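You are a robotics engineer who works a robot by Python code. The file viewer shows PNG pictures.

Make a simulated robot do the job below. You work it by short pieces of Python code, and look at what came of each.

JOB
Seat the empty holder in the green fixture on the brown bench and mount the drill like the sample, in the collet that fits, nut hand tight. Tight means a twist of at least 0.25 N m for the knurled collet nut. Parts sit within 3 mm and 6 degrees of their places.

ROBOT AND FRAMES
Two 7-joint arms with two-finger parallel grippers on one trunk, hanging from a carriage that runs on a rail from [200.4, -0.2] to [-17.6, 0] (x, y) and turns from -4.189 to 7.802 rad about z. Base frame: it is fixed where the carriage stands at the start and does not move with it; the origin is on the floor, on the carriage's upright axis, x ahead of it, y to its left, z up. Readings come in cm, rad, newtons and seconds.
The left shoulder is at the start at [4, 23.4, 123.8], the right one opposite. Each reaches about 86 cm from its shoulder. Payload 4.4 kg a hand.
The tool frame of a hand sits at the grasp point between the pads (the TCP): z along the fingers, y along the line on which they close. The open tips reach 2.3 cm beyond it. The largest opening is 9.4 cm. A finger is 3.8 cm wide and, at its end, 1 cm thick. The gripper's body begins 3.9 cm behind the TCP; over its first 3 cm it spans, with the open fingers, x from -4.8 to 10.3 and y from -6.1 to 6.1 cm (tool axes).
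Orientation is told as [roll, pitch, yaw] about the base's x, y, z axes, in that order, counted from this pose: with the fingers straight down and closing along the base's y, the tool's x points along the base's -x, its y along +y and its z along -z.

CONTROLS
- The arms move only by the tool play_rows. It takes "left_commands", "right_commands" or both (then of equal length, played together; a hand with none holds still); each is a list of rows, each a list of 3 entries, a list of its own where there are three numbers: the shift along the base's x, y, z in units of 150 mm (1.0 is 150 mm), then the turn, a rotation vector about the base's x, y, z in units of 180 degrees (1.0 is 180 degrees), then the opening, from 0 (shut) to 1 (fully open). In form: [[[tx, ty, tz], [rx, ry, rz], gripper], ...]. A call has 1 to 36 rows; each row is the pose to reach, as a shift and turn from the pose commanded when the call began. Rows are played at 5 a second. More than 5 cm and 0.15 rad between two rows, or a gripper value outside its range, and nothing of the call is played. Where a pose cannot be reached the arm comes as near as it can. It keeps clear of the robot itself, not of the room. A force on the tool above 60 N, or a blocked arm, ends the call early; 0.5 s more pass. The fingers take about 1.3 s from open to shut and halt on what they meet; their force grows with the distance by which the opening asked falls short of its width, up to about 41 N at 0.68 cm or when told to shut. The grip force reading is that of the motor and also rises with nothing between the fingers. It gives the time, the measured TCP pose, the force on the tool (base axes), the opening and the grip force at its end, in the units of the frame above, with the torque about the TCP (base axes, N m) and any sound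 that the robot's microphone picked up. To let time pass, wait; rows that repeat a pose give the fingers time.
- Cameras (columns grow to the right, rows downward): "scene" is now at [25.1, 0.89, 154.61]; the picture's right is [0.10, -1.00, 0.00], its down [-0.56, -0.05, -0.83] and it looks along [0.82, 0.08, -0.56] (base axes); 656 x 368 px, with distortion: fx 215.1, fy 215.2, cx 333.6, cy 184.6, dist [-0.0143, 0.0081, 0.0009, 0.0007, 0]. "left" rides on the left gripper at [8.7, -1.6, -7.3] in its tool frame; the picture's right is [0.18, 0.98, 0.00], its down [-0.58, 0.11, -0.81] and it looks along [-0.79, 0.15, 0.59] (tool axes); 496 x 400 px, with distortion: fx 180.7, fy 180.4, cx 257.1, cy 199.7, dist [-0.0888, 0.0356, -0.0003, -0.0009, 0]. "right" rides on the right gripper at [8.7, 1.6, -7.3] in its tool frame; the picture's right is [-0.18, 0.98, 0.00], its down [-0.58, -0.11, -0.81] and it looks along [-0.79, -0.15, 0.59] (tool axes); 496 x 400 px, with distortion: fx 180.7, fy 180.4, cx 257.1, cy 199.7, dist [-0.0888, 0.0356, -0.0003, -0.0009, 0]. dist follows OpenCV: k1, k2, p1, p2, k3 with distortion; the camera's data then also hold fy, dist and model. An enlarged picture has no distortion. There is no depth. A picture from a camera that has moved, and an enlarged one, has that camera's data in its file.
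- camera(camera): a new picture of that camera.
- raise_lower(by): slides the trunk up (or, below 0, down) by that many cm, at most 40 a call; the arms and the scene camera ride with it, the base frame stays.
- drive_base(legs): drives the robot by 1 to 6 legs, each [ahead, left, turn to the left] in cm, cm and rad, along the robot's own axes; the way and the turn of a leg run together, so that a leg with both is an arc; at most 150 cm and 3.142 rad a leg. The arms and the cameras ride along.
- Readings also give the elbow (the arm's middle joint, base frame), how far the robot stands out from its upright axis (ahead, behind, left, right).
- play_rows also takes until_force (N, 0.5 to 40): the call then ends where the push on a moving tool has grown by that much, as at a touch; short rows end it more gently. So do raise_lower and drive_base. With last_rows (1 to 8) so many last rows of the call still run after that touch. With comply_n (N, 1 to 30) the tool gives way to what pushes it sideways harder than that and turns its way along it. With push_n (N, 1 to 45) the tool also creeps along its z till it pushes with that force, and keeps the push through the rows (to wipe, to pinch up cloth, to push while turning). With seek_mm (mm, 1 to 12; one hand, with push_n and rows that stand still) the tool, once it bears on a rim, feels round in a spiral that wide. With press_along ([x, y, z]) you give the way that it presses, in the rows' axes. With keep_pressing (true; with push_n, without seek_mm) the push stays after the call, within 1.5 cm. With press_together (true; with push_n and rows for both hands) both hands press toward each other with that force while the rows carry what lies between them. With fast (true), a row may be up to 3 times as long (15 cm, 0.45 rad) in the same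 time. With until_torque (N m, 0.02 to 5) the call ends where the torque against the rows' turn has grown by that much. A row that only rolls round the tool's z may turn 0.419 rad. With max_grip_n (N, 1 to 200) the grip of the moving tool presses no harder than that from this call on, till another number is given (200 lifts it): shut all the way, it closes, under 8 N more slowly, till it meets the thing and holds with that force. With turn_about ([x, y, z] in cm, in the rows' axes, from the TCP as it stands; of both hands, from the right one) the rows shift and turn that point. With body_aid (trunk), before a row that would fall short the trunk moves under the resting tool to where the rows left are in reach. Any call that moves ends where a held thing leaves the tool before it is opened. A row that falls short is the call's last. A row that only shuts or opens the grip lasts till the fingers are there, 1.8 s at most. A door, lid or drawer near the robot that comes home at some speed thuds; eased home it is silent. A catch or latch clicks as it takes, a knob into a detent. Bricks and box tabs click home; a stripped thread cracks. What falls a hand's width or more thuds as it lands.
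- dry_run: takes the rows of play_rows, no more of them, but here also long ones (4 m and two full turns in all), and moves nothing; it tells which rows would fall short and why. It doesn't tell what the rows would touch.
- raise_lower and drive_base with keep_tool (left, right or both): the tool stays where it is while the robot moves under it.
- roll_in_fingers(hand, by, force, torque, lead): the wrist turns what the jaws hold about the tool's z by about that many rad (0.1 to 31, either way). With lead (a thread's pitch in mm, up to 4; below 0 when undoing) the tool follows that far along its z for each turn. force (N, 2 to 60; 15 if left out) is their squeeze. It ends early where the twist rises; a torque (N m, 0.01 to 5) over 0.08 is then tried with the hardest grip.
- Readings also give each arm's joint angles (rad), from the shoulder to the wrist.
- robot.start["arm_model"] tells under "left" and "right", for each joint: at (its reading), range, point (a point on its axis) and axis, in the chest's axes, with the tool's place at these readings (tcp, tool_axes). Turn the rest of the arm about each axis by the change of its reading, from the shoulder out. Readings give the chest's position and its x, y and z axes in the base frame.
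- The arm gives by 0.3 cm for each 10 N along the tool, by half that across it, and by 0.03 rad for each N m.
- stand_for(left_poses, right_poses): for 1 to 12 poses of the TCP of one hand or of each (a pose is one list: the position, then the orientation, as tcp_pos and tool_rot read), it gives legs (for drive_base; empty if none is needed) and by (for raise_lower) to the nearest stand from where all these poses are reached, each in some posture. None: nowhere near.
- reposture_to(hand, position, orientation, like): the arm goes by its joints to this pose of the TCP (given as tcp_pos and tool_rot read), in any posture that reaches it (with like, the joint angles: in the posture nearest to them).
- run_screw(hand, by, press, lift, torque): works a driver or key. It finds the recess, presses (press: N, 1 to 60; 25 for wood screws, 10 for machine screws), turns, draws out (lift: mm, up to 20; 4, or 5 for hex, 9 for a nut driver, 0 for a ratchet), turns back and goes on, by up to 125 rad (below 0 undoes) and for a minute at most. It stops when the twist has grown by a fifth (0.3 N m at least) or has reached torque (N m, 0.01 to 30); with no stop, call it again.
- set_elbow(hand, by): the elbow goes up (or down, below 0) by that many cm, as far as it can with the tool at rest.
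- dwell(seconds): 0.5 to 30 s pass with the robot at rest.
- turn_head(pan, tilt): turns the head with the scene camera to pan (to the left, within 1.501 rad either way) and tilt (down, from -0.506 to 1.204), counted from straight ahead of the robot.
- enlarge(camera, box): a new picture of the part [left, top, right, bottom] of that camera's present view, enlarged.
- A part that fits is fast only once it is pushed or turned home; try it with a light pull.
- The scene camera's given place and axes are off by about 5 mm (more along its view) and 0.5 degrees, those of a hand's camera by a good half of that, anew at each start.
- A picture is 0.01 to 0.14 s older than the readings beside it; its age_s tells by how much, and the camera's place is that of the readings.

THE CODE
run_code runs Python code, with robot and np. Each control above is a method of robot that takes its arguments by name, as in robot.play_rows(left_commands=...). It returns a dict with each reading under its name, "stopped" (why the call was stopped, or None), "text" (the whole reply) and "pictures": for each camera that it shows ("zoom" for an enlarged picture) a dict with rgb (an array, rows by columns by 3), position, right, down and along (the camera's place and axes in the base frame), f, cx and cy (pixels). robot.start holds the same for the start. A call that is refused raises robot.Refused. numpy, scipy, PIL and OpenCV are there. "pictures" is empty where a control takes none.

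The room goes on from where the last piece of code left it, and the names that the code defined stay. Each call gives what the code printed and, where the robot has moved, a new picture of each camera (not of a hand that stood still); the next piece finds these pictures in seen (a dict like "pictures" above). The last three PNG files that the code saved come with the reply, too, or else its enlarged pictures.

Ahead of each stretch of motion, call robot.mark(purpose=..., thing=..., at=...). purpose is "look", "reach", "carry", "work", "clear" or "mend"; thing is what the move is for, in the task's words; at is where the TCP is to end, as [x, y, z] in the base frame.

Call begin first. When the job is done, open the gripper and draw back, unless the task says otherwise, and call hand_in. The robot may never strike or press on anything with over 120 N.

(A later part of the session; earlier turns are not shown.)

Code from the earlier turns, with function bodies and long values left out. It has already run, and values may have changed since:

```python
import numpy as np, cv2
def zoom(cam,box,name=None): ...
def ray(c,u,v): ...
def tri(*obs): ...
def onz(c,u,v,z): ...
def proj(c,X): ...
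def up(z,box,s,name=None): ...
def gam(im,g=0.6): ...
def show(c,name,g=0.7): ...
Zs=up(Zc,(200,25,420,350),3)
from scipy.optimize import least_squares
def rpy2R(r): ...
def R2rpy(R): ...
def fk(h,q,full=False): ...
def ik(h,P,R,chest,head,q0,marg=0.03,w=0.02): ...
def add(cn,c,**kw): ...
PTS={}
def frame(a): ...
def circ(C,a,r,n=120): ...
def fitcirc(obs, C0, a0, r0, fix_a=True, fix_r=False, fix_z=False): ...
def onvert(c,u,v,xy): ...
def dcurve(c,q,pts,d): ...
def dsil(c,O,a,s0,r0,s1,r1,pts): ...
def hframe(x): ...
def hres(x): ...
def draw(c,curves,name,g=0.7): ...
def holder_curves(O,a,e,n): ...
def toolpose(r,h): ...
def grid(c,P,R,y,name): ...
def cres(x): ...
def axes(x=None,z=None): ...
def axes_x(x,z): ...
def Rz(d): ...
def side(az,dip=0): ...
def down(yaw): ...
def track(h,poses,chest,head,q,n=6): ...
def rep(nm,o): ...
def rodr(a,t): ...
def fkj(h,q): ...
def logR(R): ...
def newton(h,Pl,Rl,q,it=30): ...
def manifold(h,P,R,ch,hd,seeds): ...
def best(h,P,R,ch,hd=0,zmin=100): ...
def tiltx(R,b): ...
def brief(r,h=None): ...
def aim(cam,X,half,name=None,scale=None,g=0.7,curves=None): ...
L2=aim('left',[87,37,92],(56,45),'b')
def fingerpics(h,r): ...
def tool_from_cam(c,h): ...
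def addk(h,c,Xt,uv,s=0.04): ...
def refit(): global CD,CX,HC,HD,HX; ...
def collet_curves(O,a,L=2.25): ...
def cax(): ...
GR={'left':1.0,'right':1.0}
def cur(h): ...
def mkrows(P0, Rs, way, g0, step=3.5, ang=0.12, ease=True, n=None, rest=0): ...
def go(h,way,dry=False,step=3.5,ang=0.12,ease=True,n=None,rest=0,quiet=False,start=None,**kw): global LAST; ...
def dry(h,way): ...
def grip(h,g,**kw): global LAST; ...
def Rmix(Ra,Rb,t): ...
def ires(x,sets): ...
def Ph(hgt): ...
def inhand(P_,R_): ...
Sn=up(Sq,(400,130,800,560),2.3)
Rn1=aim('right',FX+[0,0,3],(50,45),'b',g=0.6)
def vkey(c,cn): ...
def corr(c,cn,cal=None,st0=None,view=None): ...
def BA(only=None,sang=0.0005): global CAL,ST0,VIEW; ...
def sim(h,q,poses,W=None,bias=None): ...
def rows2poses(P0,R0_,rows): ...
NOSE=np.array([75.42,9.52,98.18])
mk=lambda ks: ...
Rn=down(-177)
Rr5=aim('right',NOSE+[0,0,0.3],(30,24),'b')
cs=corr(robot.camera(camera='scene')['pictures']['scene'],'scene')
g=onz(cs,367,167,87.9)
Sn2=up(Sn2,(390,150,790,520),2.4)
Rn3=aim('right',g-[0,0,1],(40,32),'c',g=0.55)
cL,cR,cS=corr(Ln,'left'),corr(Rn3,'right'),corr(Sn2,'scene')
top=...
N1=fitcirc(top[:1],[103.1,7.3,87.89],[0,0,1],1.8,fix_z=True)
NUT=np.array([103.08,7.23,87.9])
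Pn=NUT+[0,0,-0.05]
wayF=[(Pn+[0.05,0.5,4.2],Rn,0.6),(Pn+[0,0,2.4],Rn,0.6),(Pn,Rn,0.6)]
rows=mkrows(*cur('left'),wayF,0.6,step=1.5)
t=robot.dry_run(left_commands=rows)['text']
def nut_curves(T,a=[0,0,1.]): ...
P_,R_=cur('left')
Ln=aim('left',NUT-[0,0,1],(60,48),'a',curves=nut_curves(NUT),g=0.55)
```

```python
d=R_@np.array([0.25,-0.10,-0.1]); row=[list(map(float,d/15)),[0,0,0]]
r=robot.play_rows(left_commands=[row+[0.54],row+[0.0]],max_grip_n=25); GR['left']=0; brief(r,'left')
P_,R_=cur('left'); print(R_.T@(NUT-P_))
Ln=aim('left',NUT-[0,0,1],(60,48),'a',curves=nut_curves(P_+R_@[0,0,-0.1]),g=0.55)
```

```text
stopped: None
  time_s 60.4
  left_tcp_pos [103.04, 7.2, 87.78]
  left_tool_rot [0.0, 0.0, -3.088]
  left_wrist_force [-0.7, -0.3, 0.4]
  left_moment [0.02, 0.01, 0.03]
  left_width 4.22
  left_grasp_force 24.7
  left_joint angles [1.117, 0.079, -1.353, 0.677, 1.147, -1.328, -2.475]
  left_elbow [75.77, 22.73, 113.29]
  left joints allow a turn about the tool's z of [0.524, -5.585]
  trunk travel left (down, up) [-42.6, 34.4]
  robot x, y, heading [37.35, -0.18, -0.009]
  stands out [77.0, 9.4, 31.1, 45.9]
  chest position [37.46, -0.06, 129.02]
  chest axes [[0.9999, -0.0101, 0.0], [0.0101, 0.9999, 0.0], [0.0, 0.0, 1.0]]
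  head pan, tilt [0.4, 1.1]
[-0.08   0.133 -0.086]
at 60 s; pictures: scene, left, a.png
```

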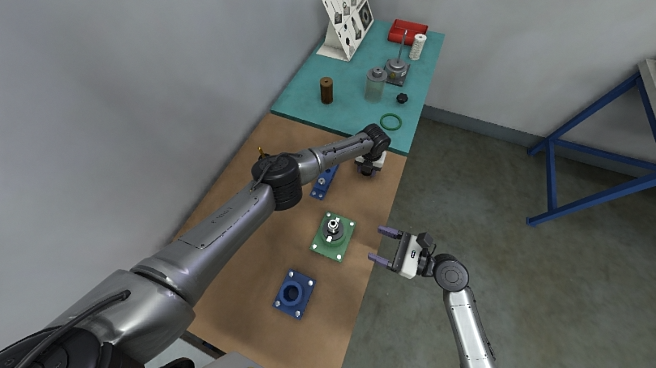

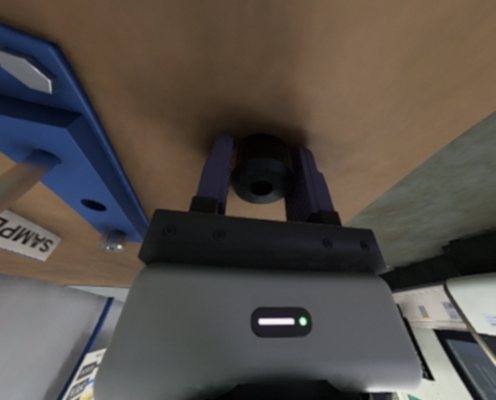

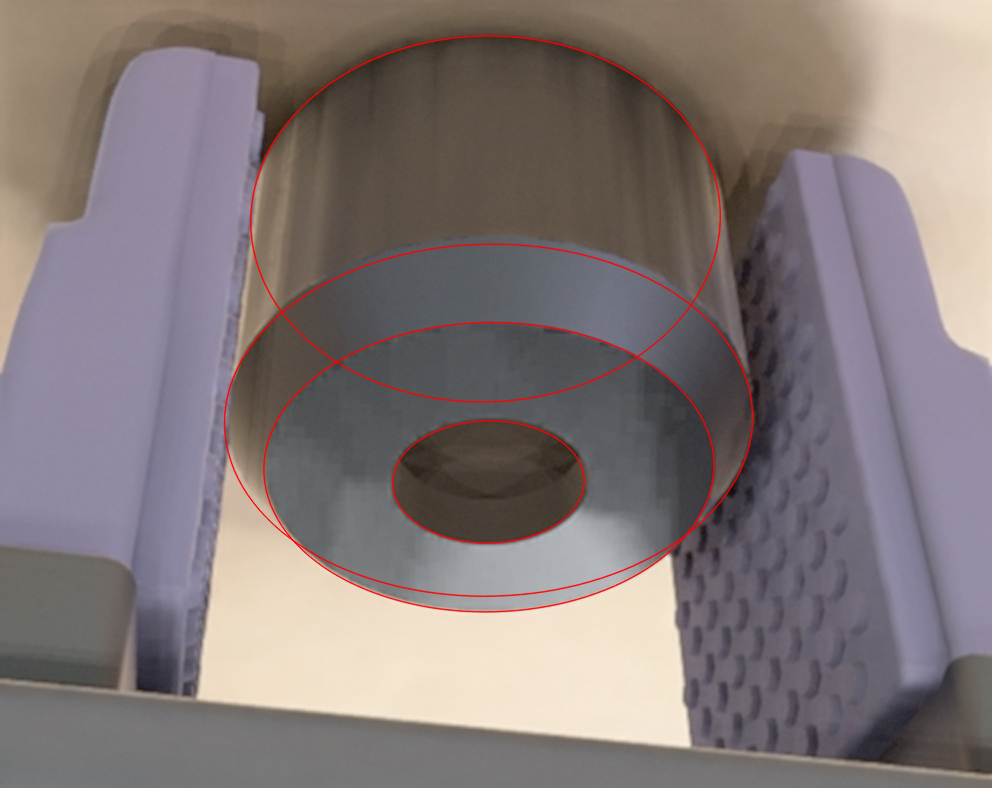

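```python
cZs=corr(Zs,'scene'); cL2=corr(L2,'left'); sc=(PTS['s1']+PTS['s3'])/2; print(sc,PTS['stip'])
def fitz(obs,xy,z0,r):
    def f(x): return np.concatenate([dcurve(c,proj(c,circ([xy[0],xy[1],x[0]],[0,0,1],r,360)),p,np.linalg.norm(c['position']-[xy[0],xy[1],z0])) for c,p in obs])
    s=least_squares(f,[z0]); return round(s.x[0],3),round(np.abs(s.fun).max(),3)
for nm,r_,z0,p in[('nuttop',1.8,100,[(123,262),(160,205),(225,189),(290,215),(305,250),(260,292),(190,306),(140,293)]),('cham',2.15,99.5,[(110,285),(150,328),(200,335),(270,318),(325,270)]),('nutbot',2.15,97,[(150,405),(215,418),(280,405),(335,370)]),('neck',1.79,95.6,[(180,430),(230,450),(290,440),(335,400)]),('flange',3.1,93.5,[(119,500),(140,548),(180,567),(270,571),(350,545),(410,490),(423,445),(400,400)])]:
    print(nm,fitz([(cZs,p)],sc,z0,r_))
print('tip',onvert(cZs,160,30,sc[:2]))
cSn=corr(Sn,'scene');cRn=corr(Rn1,'right')
print('my flange',fitcirc([(cSn,[(168,520),(230,350),(330,280),(640,350),(716,530),(650,705),(480,795),(215,680)]),(cRn,[(345,590),(410,620),(500,622),(600,592),(680,540),(327,480),(660,360)])],[75.4,9.5,93.6],[0,0,1],3.1))
P_,R_=cur('left'); Rt=down(-115); Nt=np.array([0,0,-0.1])
wayG=[(P_+[-0.6,0.1,4.5],R_,0),(np.array([93,8.2,102.]),Rmix(R_,Rt,0.35),0),(np.array([80,9.2,104.6]),Rmix(R_,Rt,0.85),0),(NOSE+[0,0,1.25+2.8+0.7],Rt,0)]
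rows=mkrows(P_,R_,wayG,0);ps=rows2poses(P_,R_,rows)
for i,(x,pp) in enumerate(zip(sim('left',r['left_joint angles'],ps),ps)):
    if i%2==0 or i==len(ps)-1: print(i,np.round(pp[0],1),np.round(x[0],2),'el',np.round(x[1],1),'worst',round(x[2],1),round(x[3],2))
print(robot.dry_run(left_commands=rows)['text'])
```

```text
[86.57  37.517 86.573] [ 86.539  37.41  105.373]
nuttop (np.float64(99.732), np.float64(0.18))
cham (np.float64(99.237), np.float64(0.067))
nutbot (np.float64(96.953), np.float64(0.063))
neck (np.float64(95.769), np.float64(0.144))
flange (np.float64(93.495), np.float64(0.06))
tip [ 86.606  37.457 105.32 ]
my flange (array([75.374,  9.529, 93.525]), array([0., 0., 1.]), np.float64(3.140728992009276), np.float64(0.09028545571540814))
0 [103.    7.4  89.5] [ 1.14  0.11 -1.35  0.74  1.15 -1.37 -2.45] el [ 76.   23.9 113.6] worst 24.2 0.0
2 [102.2   7.5  93.4] [ 1.16  0.18 -1.34  0.92  1.16 -1.45 -2.33] el [ 76.3  26.7 114.8] worst 27.1 0.0
4 [98.3  7.8 98.5] [ 1.18  0.31 -1.3   1.25  1.17 -1.58 -1.99] el [ 75.8  31.5 115.6] worst 32.1 0.0
6 [ 92.    8.3 102.3] [ 1.15  0.43 -1.25  1.59  1.19 -1.7  -1.58] el [ 74.4  35.6 115.4] worst 36.6 0.0
8 [ 86.    8.7 104. ] [ 1.1   0.5  -1.21  1.84  1.2  -1.79 -1.17] el [ 72.9  38.1 114.3] worst 39.4 0.0
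10 [ 80.8   9.1 104.6] [ 1.05  0.54 -1.19  2.03  1.2  -1.85 -0.83] el [ 71.5  39.5 113. ] worst 41.1 0.0
12 [ 77.    9.4 103.7] [ 0.99  0.56 -1.19  2.15  1.18 -1.87 -0.61] el [ 70.3  40.3 111.5] worst 41.9 0.0
13 [ 75.4   9.5 102.9] [ 0.96  0.57 -1.19  2.19  1.15 -1.87 -0.53] el [ 69.6  40.6 110.7] worst 42.1 0.0
every row is in reach
at 60 s; pictures: scene
```

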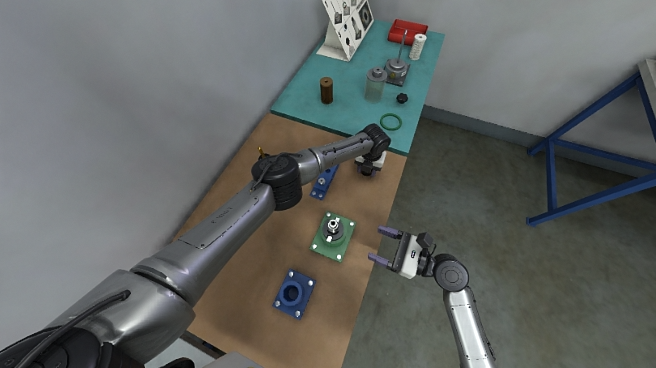

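```python
robot.mark(purpose='carry',thing='knurled collet nut',at=[float(v) for v in NOSE+[0,0,2.2]])
r=go('left',wayG,step=3,rest=1)
P_,R_=cur('left'); T=P_+R_@Nt; print(T-NOSE)
cv=nut_curves(T)+[circ(NOSE,[0,0,1],1.37),circ(NOSE+[0,0,1.2],[0,0,1],1.03),circ(NOSE+[0,0,-0.15],[0,0,1],1.5),circ(NOSE+[0,0,-2.55],[0,0,1],1.8)]
La_=aim('left',T-[0,0,3.2],(60,56),'a',curves=cv,g=0.55); Ra_=aim('right',NOSE+[0,0,1],(50,40),'b',curves=cv,g=0.6)
```

```text
stopped: None
  time_s 63.9
  left_tcp_pos [75.29, 9.53, 102.79]
  left_tool_rot [-0.004, -0.007, -2.012]
  left_wrist_force [1.3, 0.8, -1.3]
  left_moment [0.01, 0.01, -0.02]
  left_width 4.22
  left_grasp_force 24.1
  left_joint angles [1.098, 0.602, -1.353, 2.199, 1.225, -1.74, -0.478]
  left_elbow [71.39, 41.81, 114.35]
  left joints allow a turn about the tool's z of [2.618, -3.491]
  trunk travel left (down, up) [-42.6, 34.4]
  robot x, y, heading [37.35, -0.18, -0.009]
  stands out [43.3, 9.4, 49.2, 45.9]
  chest position [37.46, -0.14, 128.81]
  chest axes [[0.9999, -0.0101, 0.0], [0.0101, 0.9999, -0.0001], [0.0, 0.0001, 1.0]]
  head pan, tilt [0.4, 1.1]
  cam-tcp [ 75.277   9.623 102.932] err [-0.143  0.103  0.002] [-0.196  0.323 -0.238]
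[-0.143  0.104  4.852]
at 64 s; pictures: scene, left, a.png, b.png
```

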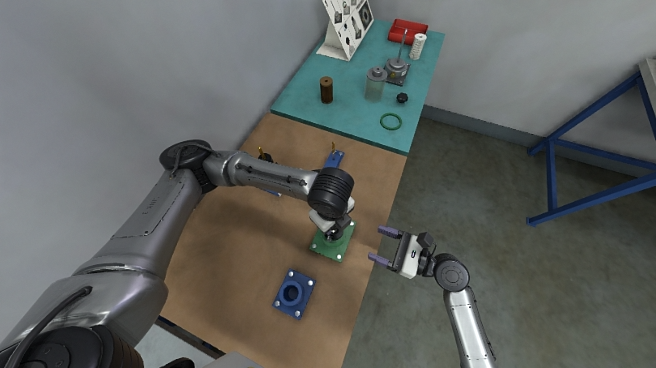

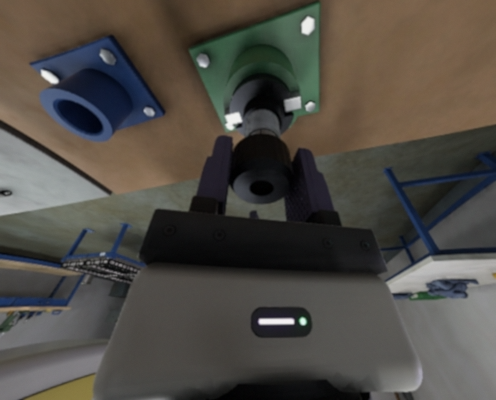

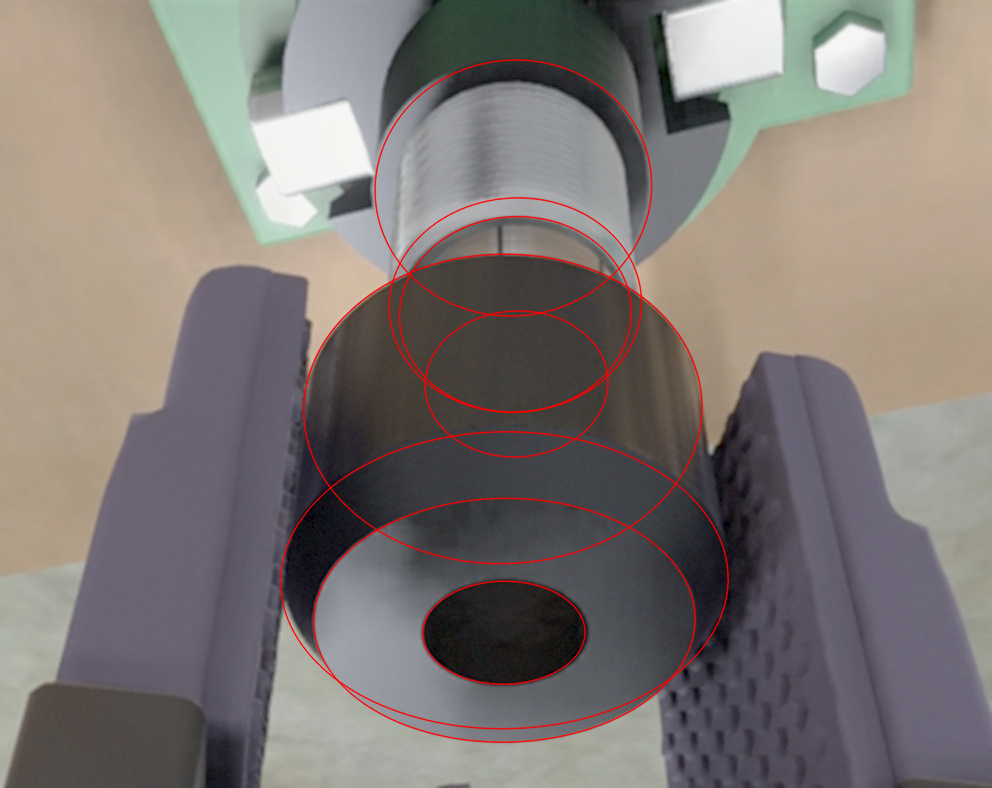

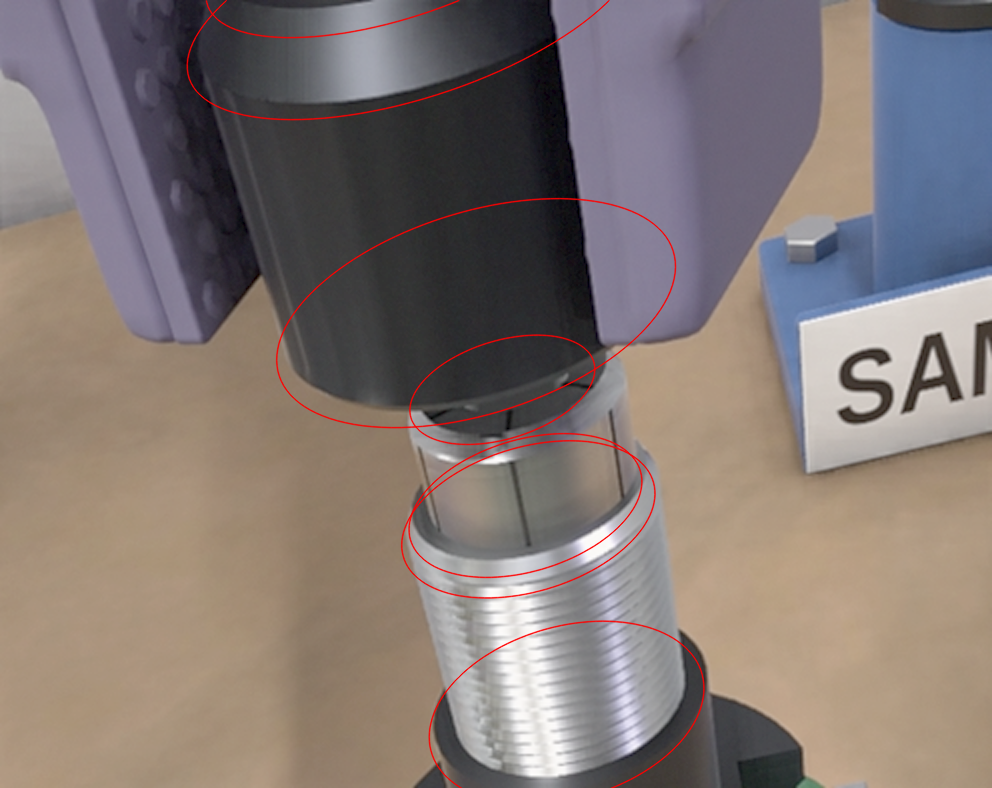

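```python
tg=np.array([NOSE[0]-0.01,NOSE[1],0])
r=go('left',[(tg+[0,0,102.0],Rt,0),(tg+[0,0,99.7],Rt,0)],step=0.25,ease=False,until_force=4)
P_,R_=cur('left'); T=P_+R_@Nt; print(T,T-NOSE)
cv=nut_curves(T)+[circ(NOSE+[0,0,-2.55],[0,0,1],1.8)]
La_=aim('left',T-[0,0,2.2],(60,56),'a',curves=cv,g=0.55); Ra_=aim('right',NOSE+[0,0,0],(50,40),'b',g=0.6)
```

```text
stopped: stopped in row 10 (left hand): the force on the tool changed by as much as was asked; the commanded pose now lies on the row's line, as far along as the tool got
  time_s 66.4
  left_tcp_pos [75.48, 9.42, 100.82]
  left_tool_rot [0.001, 0.002, -2.003]
  left_wrist_force [0.5, -0.3, -1.8]
  left_moment [-0.03, 0.01, -0.01]
  left_width 4.22
  left_grasp_force 24.1
  left_joint angles [1.068, 0.599, -1.379, 2.175, 1.171, -1.716, -0.487]
  left_elbow [70.87, 41.67, 113.28]
  left joints allow a turn about the tool's z of [2.618, -3.665]
  trunk travel left (down, up) [-42.4, 34.6]
  robot x, y, heading [37.35, -0.18, -0.009]
  stands out [43.4, 9.4, 49.0, 45.9]
  chest position [37.46, -0.12, 128.8]
  chest axes [[0.9999, -0.0101, 0.0], [0.0101, 0.9999, 0.0], [0.0, 0.0, 1.0]]
  head pan, tilt [0.4, 1.1]
  stopped in row 10 (left hand) the force on the tool changed by as much as was asked; the commanded pose now lies on the row's line, as far along as the tool got
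  cam-tcp [ 75.581   9.448 100.849] err [ 0.171 -0.072  1.149] [-0.014 -0.08   0.249]
[ 75.581   9.448 100.949] [ 0.161 -0.072  2.769]
at 66 s; pictures: scene, left, a.png, b.png
```

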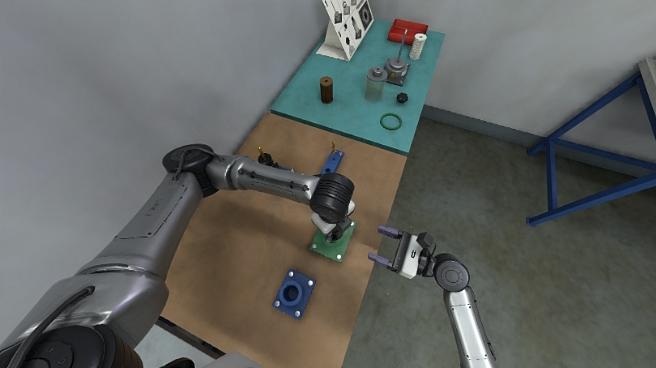

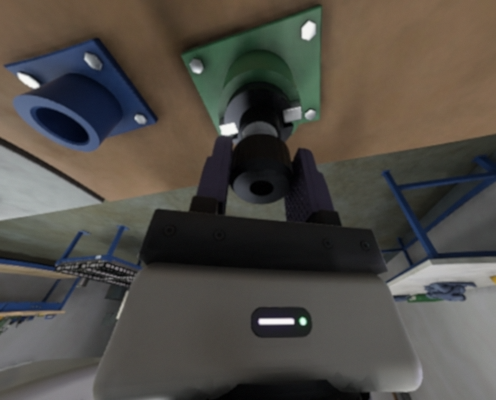

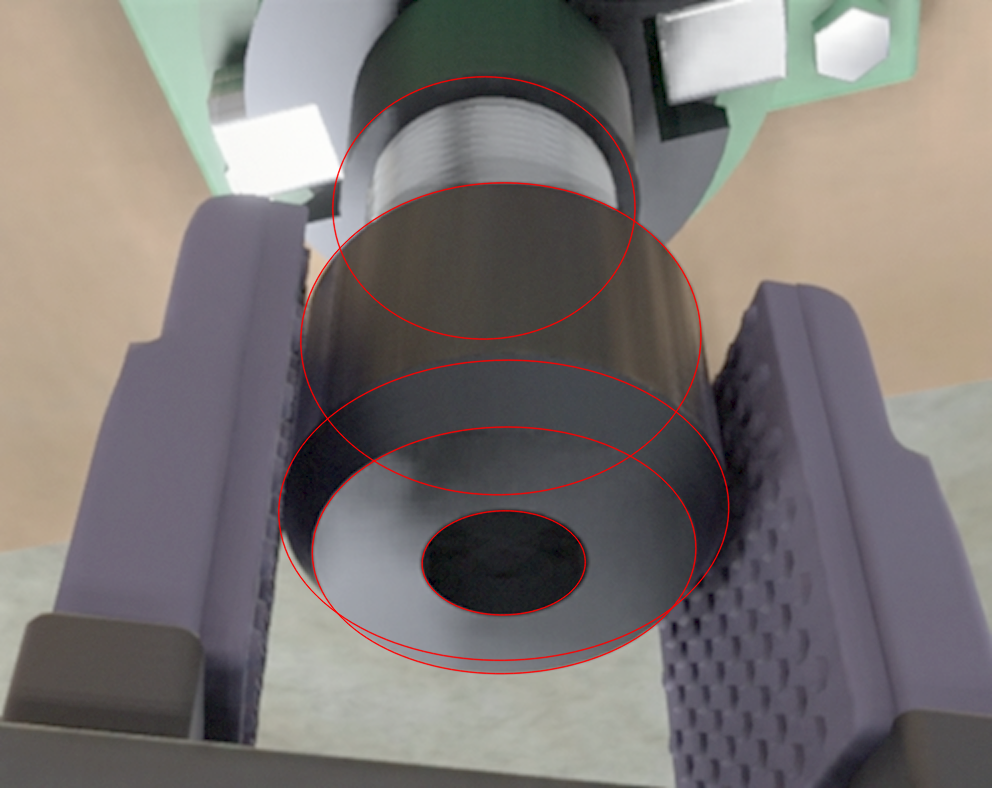

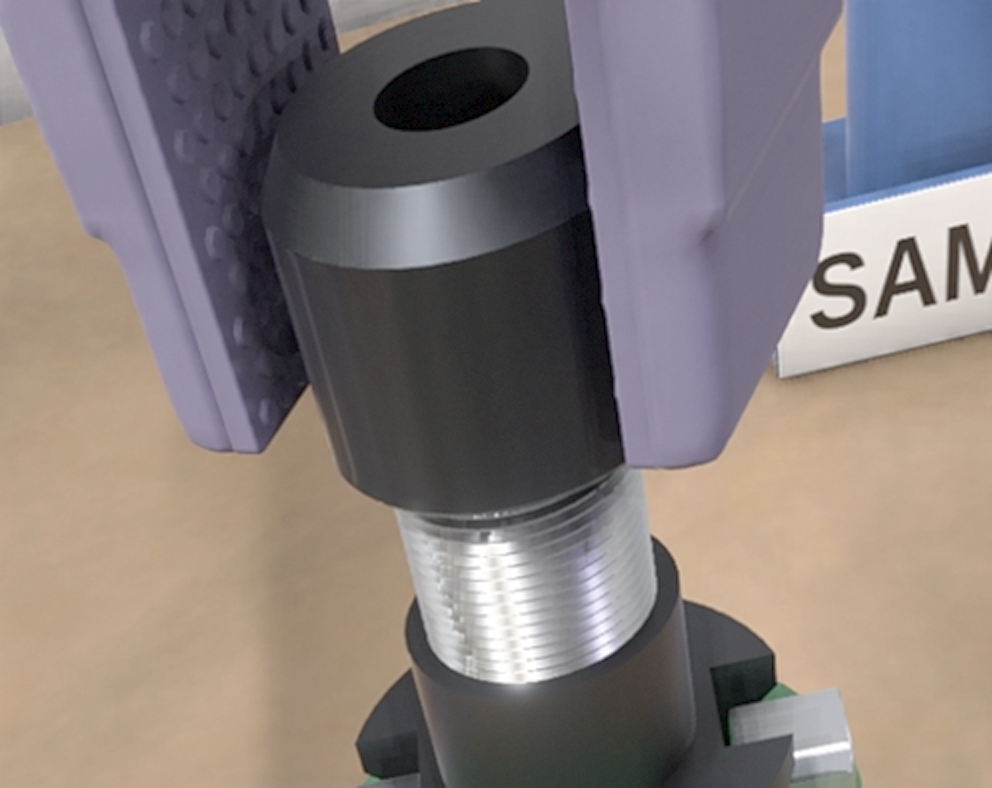

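```python
d=R_@np.array([0,-0.11,0])
r=go('left',[(P_+d+[0,0,0.0],R_,0),(P_+d+[0,0,-1.1],R_,0)],step=0.12,ease=False,until_force=5)
P_,R_=cur('left'); T=P_+R_@Nt; print(T,T-NOSE)
cv=nut_curves(T)+[circ(NOSE+[0,0,-2.55],[0,0,1],1.8)]
La_=aim('left',T-[0,0,2.2],(60,56),'a',curves=cv,g=0.55); Ra_=aim('right',NOSE+[0,0,0],(50,40),'b',g=0.6)
```

```text
stopped: stopped in row 10 (left hand): the force on the tool changed by as much as was asked; the commanded pose now lies on the row's line, as far along as the tool got
  time_s 68.9
  left_tcp_pos [75.33, 9.46, 99.99]
  left_tool_rot [-0.001, 0.002, -2.003]
  left_wrist_force [0.9, 0.6, -2.9]
  left_moment [0.0, 0.02, -0.03]
  left_width 4.22
  left_grasp_force 24.2
  left_joint angles [1.056, 0.599, -1.389, 2.169, 1.154, -1.705, -0.49]
  left_elbow [70.42, 41.91, 113.08]
  left joints allow a turn about the tool's z of [2.618, -3.665]
  trunk travel left (down, up) [-42.4, 34.6]
  robot x, y, heading [37.35, -0.18, -0.009]
  stands out [43.3, 9.4, 49.0, 45.9]
  chest position [37.46, -0.13, 128.8]
  chest axes [[0.9999, -0.0101, 0.0], [0.0101, 0.9999, 0.0], [0.0, 0.0, 1.0]]
  head pan, tilt [0.4, 1.1]
  stopped in row 10 (left hand) the force on the tool changed by as much as was asked; the commanded pose now lies on the row's line, as far along as the tool got
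  cam-tcp [ 75.428   9.44  100.143] err [-0.053 -0.054  0.394] [ 0.001  0.106 -0.059]
[ 75.428   9.44  100.243] [ 0.008 -0.08   2.063]
at 69 s; pictures: scene, left, a.png, b.png
```

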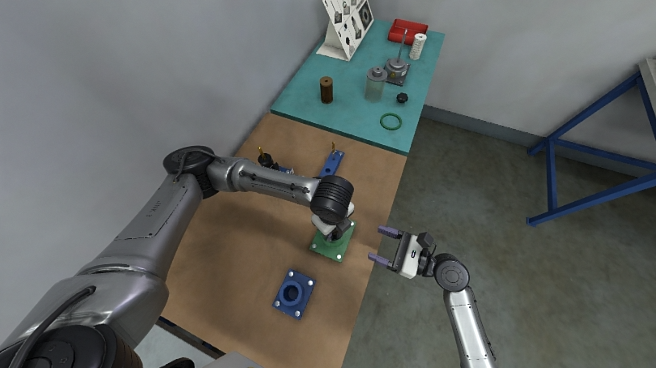

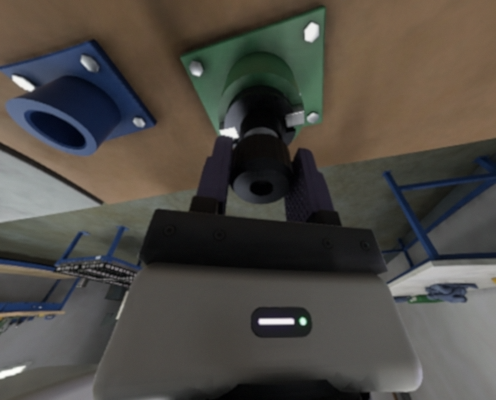

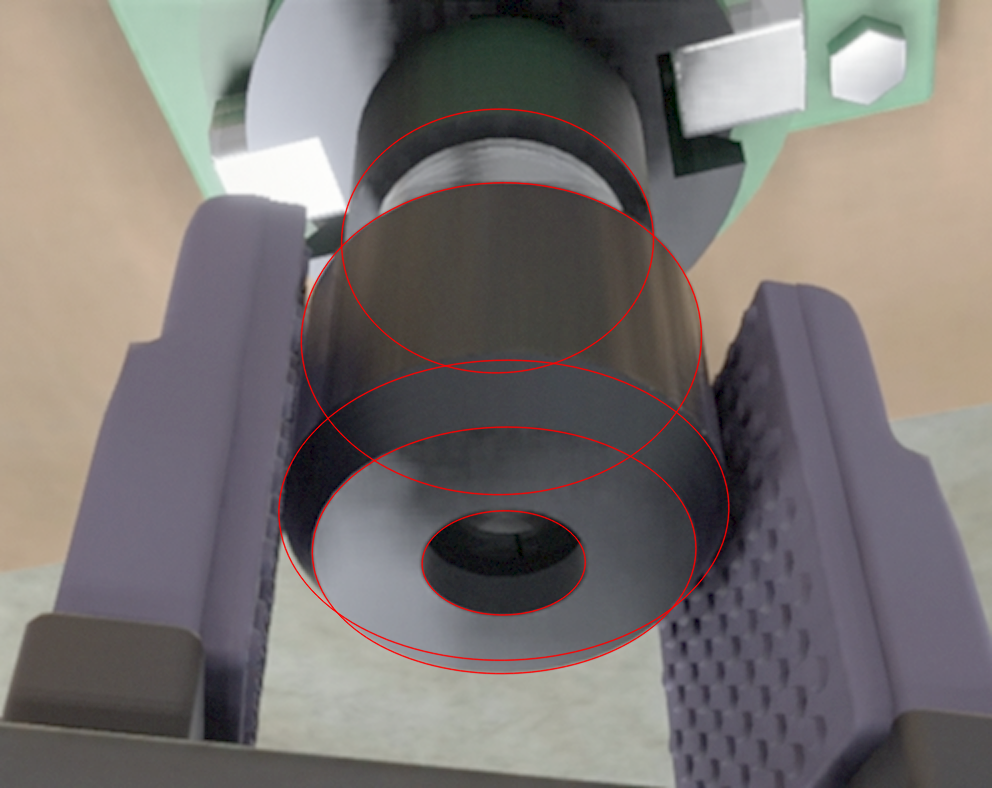

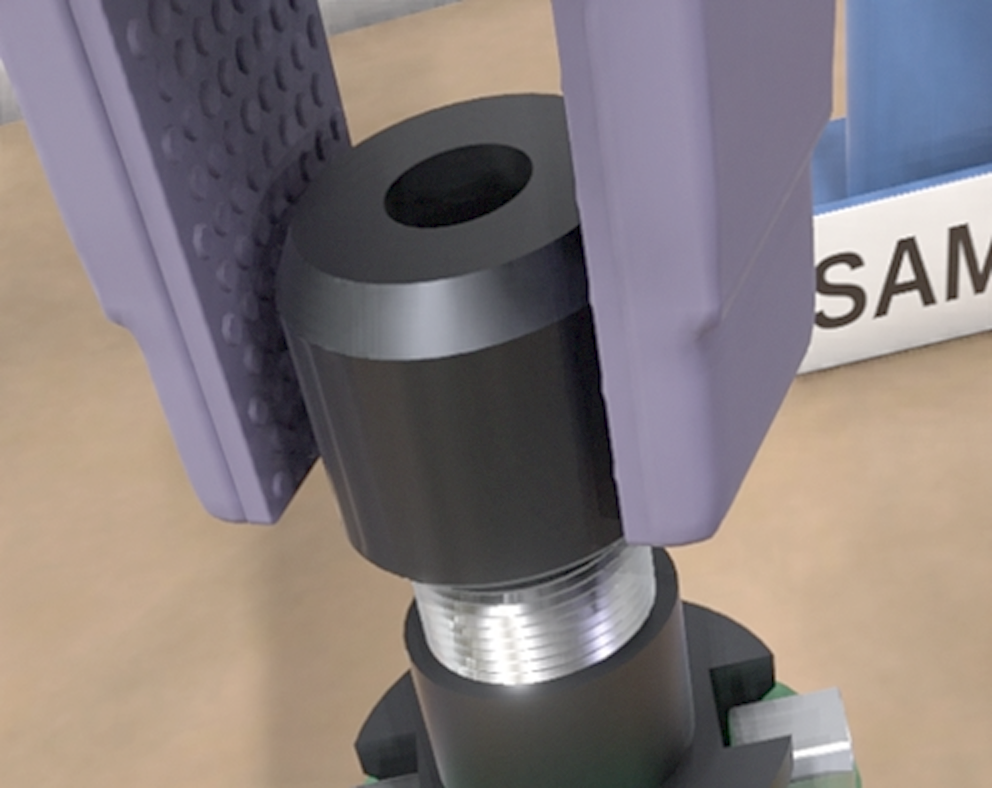

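```python
Ra0=Ra_
robot.mark(purpose='work',thing='knurled collet nut',at=[float(v) for v in P_-[0,0,0.25]])
r=robot.roll_in_fingers(hand='left',by=9.4,force=10,lead=1.5); brief(r,'left'); print(r['text'][-600:])
P_,R_=cur('left'); print(P_); GR['left']=r['left_width']/9.4
Ra_=aim('right',NOSE+[0,0,0],(50,40),'b',g=0.6)
```

```text
stopped: None
  time_s 108.7
  left_tcp_pos [75.34, 9.5, 100.04]
  left_tool_rot [0.01, 0.006, -1.985]
  left_wrist_force [0.2, -0.3, -0.1]
  left_mean force [0.18, -0.11, -0.17]
  left_moment [0.02, -0.02, -0.02]
  left_width 6.45
  left_grasp_force 0.1
  left_joint angles [1.012, 0.593, -1.347, 2.171, 1.121, -1.737, -0.487]
  left_elbow [69.81, 41.24, 112.11]
  trunk travel left (down, up) [-42.4, 34.6]
  robot x, y, heading [37.35, -0.18, -0.009]
  stands out [43.2, 9.4, 48.9, 45.9]
  chest position [37.46, -0.13, 128.81]
  chest axes [[0.9999, -0.0101, 0.0], [0.0101, 0.9999, 0.0], [0.0, 0.0, 1.0]]
  head pan, tilt [0.4, 1.1]
  fingers rolled 9.407
  strokes 5
89]
right_tool_rot: [-0.006, 1.423, -1.613]
right_wrist_force: [0.0, 0.3, -0.3]
right_mean force: [-0.11, 0.08, -0.22]
right_moment: [-0.01, 0.0, -0.03]
right_width: 6.57
right_grasp_force: 0.0
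right_joint angles: [0.117, 0.445, -0.504, 2.004, 1.653, -0.99, 2.023]
right_elbow: [47.31, -38.18, 94.62]
trunk travel left (down, up): [-42.4, 34.6]
robot x, y, heading: [37.35, -0.18, -0.009]
stands out: [43.2, 9.4, 48.9, 45.9]
chest position: [37.46, -0.13, 128.81]
chest axes: [[0.9999, -0.0101, 0.0], [0.0101, 0.9999, 0.0], [0.0, 0.0, 1.0]]
head pan, tilt: [0.4, 1.1]
fingers rolled: 9.407
strokes: 5
[75.351  9.666 99.863]
at 109 s; pictures: scene, left, b.png
```

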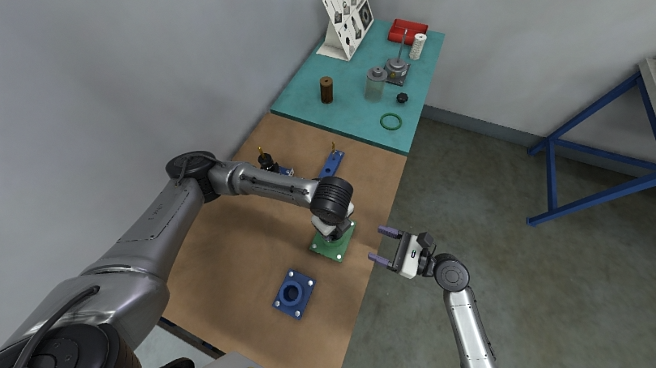

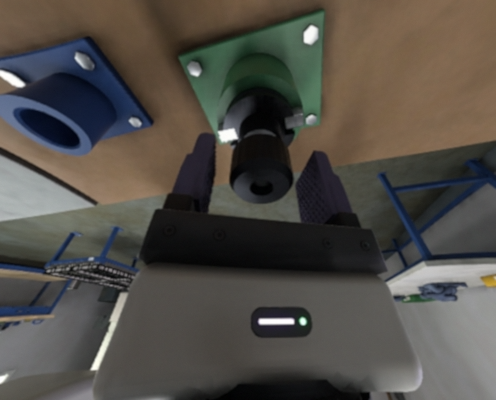

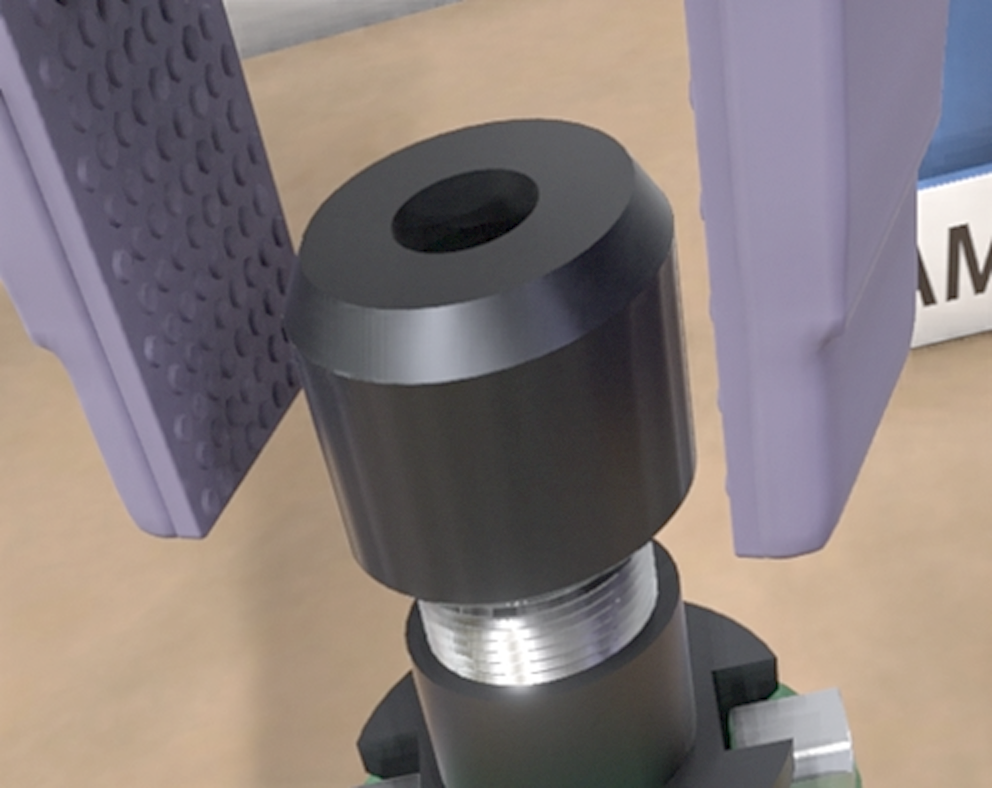

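```python
def rel(c,sets,xy0,ref):
    # joint fit of axis xy and the heights of coaxial circles in one view; the first circle's height is fixed at ref
    def f(x):
        out=[]
        for i,(nm,r_,z0,p) in enumerate(sets):
            z=ref if i==0 else x[1+i]
            out+=dcurve(c,proj(c,circ([x[0],x[1],z],[0,0,1],r_,360)),p,np.linalg.norm(c['position']-[x[0],x[1],z]))
        return np.array(out)
    s=least_squares(f,np.r_[xy0,[t[2] for t in sets[1:]]],loss='soft_l1',f_scale=0.02)
    print(s.x[:2],{t[0]:round(z,3) for t,z in zip(sets[1:],s.x[2:])},np.abs(s.fun).max().round(3)); return s.x
cA=corr(Ra_,'right')
neckA=('neck',1.79,95.6,[(406,630),(425,672),(480,696),(560,694),(630,665),(675,610),(678,575)])
rel(cA,[neckA,('top',1.8,100,[(300,258),(330,297),(400,309),(500,293),(590,243),(635,170),(600,130),(540,118),(440,135),(350,182)]),('hole',0.77,100,[(392,228),(440,252),(500,238),(539,193),(495,168),(430,182)]),('bot',2.15,97.1,[(360,565),(410,595),(480,603),(570,585),(650,540),(693,480)])],[75.4,9.4],95.6)
# collet on the nose, same camera place
rel(corr(Rr5,'right'),[('nose',1.37,98.18,[(328,490),(380,540),(460,550),(560,532),(660,480),(715,410)]),('ctop',1.03,99.3,[(334,288),(380,330),(450,339),(540,320),(620,275),(652,215),(610,168),(550,158),(450,174),(370,220)])],[75.4,9.4],98.18)
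rel(cRn,[('neck',1.79,95.6,[(371,378),(400,410),(470,426),(550,410),(605,365),(618,330)]),('nose',1.37,98.2,[(352,185),(380,217),(430,224),(500,203),(550,165),(561,130),(530,102),(480,96),(420,111),(370,148)]),('flange',3.1,93.5,[(345,590),(410,620),(500,622),(600,592),(680,540),(327,480),(660,360)])],[75.4,9.4],95.6)
print('cap',rel(cR,[('hole',0.77,87.9,[(571,302),(640,265),(720,282),(762,325),(700,365),(620,350)]),('under',0.77,87.4,[(590,304),(640,310),(690,332),(717,355)]),('bot',2.15,85,[(229,490),(290,590),(400,635),(520,648),(620,628)])],[103.1,7.3],87.9))
Rs_=aim('right',[86.55,37.45,97],(25,22),'a',g=0.55)
Ss_=aim('scene',[86.55,37.45,98],(22,14),'b',g=0.55)
```

```text
[75.481  9.706] {'top': np.float64(100.054), 'hole': np.float64(100.066), 'bot': np.float64(97.137)} 0.044
[75.498  9.818] {'ctop': np.float64(99.324)} 0.093
[75.447  9.622] {'nose': np.float64(98.108), 'flange': np.float64(93.455)} 0.212
[103.336   7.549] {'under': np.float64(87.381), 'bot': np.float64(84.943)} 0.085
cap [103.336   7.549  87.381  84.943]
at 109 s; pictures: a.png, b.png
```

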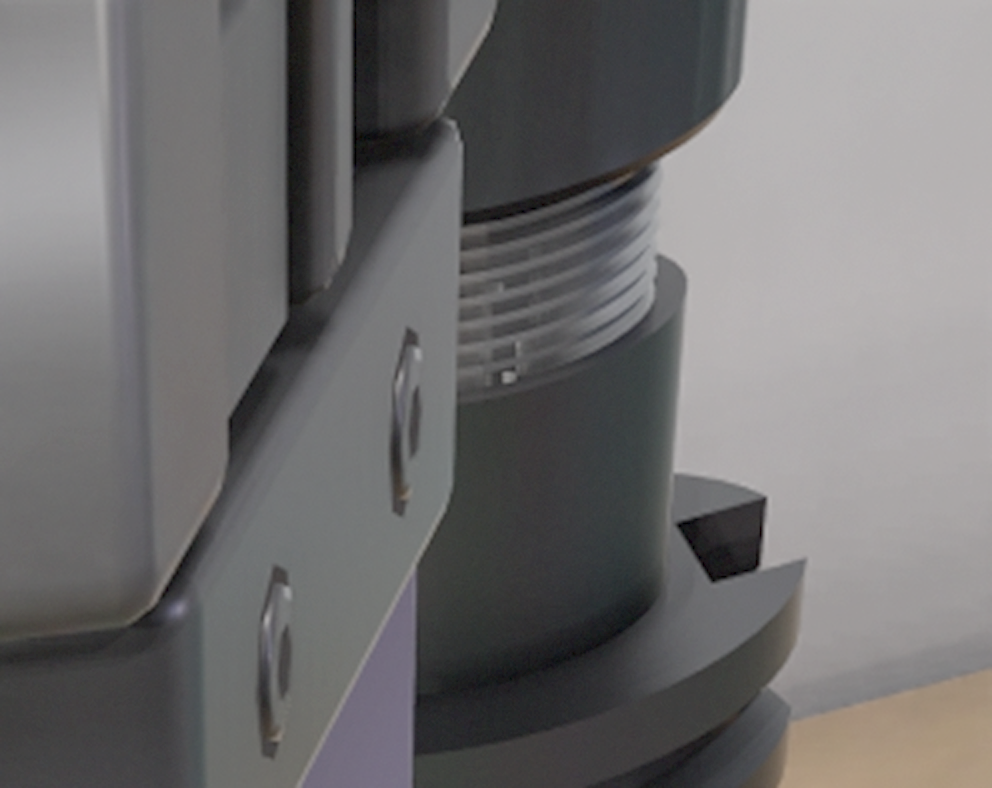

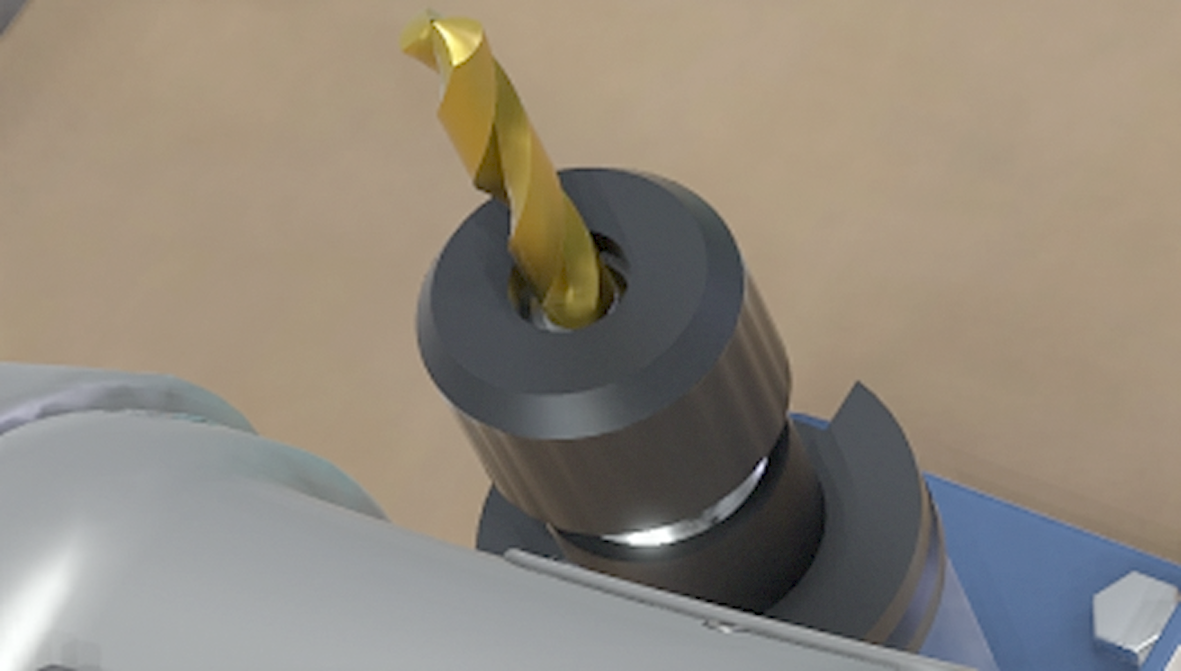

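```python
cB=corr(Rs_,'right')
x=rel(cB,[('neck',1.79,95.6,[(460,403),(540,385),(620,345),(675,305),(687,278),(675,261)]),('bot',2.15,97,[(465,212),(560,190),(650,155),(720,108),(740,85)]),('flange',3.1,93.5,[(420,755),(520,735),(640,688),(740,628),(803,562),(765,496),(700,477)])],[86.5,37.5],95.6)
for nm,r_,z0,p in[('neck',1.79,95.6,[(460,403),(540,385),(620,345),(675,305)]),('bot',2.15,97,[(465,212),(560,190),(650,155),(720,108)]),('flange',3.1,93.5,[(420,755),(520,735),(640,688),(740,628)])]:
    print(nm,fitz([(cB,p)],[86.6,37.55],z0,r_))
cS_=corr(Ss_,'scene')
rel(cS_,[('flange',3.1,93.5,[(860,382),(900,425),(922,490),(915,560),(880,625),(477,540),(490,490)]),('top',1.8,99.8,[(432,290),(460,360),(560,395),(650,365),(705,290),(690,215),(610,169),(480,210)]),('cham',2.15,99.3,[(417,320),(450,400),(550,440),(660,410),(735,320),(740,255)]),('bot',2.15,97,[(520,510),(600,535),(700,512),(770,440),(792,385)])],[86.5,37.5],93.5)
```

```text
[86.644 37.938] {'bot': np.float64(96.903), 'flange': np.float64(93.596)} 0.121
neck (np.float64(95.724), np.float64(0.078))
bot (np.float64(97.006), np.float64(0.039))
flange (np.float64(93.736), np.float64(0.135))
[86.558 37.488] {'top': np.float64(99.766), 'cham': np.float64(99.314), 'bot': np.float64(96.914)} 0.077
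at 109 s; pictures: none, as the robot has not moved
```

```python
robot.mark(purpose='work',thing='knurled collet nut',at=[float(v) for v in P_-[0,0,0.17]])
r=robot.roll_in_fingers(hand='left',by=7.2,force=10,lead=1.5); brief(r,'left')
P_,R_=cur('left'); print(P_); GR['left']=r['left_width']/9.4
Ra_=aim('right',NOSE+[0,0,0],(50,40),'b',g=0.6)
La_=aim('left',NOSE+[0,0,1],(40,36),'a',g=0.5)
```

```text
stopped: None
  time_s 138.3
  left_tcp_pos [75.41, 9.29, 99.69]
  left_tool_rot [0.006, 0.014, -2.901]
  left_wrist_force [-0.8, -1.3, 0.5]
  left_mean force [-0.02, 0.02, -0.02]
  left_moment [-0.02, -0.05, -0.02]
  left_width 6.39
  left_grasp_force 0.0
  left_joint angles [1.103, 0.609, -1.457, 2.173, 1.15, -1.648, -1.368]
  left_elbow [71.24, 42.12, 114.38]
  trunk travel left (down, up) [-42.4, 34.6]
  robot x, y, heading [37.35, -0.18, -0.009]
  stands out [48.6, 9.4, 49.1, 45.9]
  chest position [37.46, -0.13, 128.81]
  chest axes [[0.9999, -0.0101, 0.0], [0.0101, 0.9999, 0.0], [0.0, 0.0, 1.0]]
  head pan, tilt [0.4, 1.1]
  fingers rolled 7.191
  strokes 4
[75.427  9.506 99.653]
at 138 s; pictures: scene, left, b.png, a.png
```

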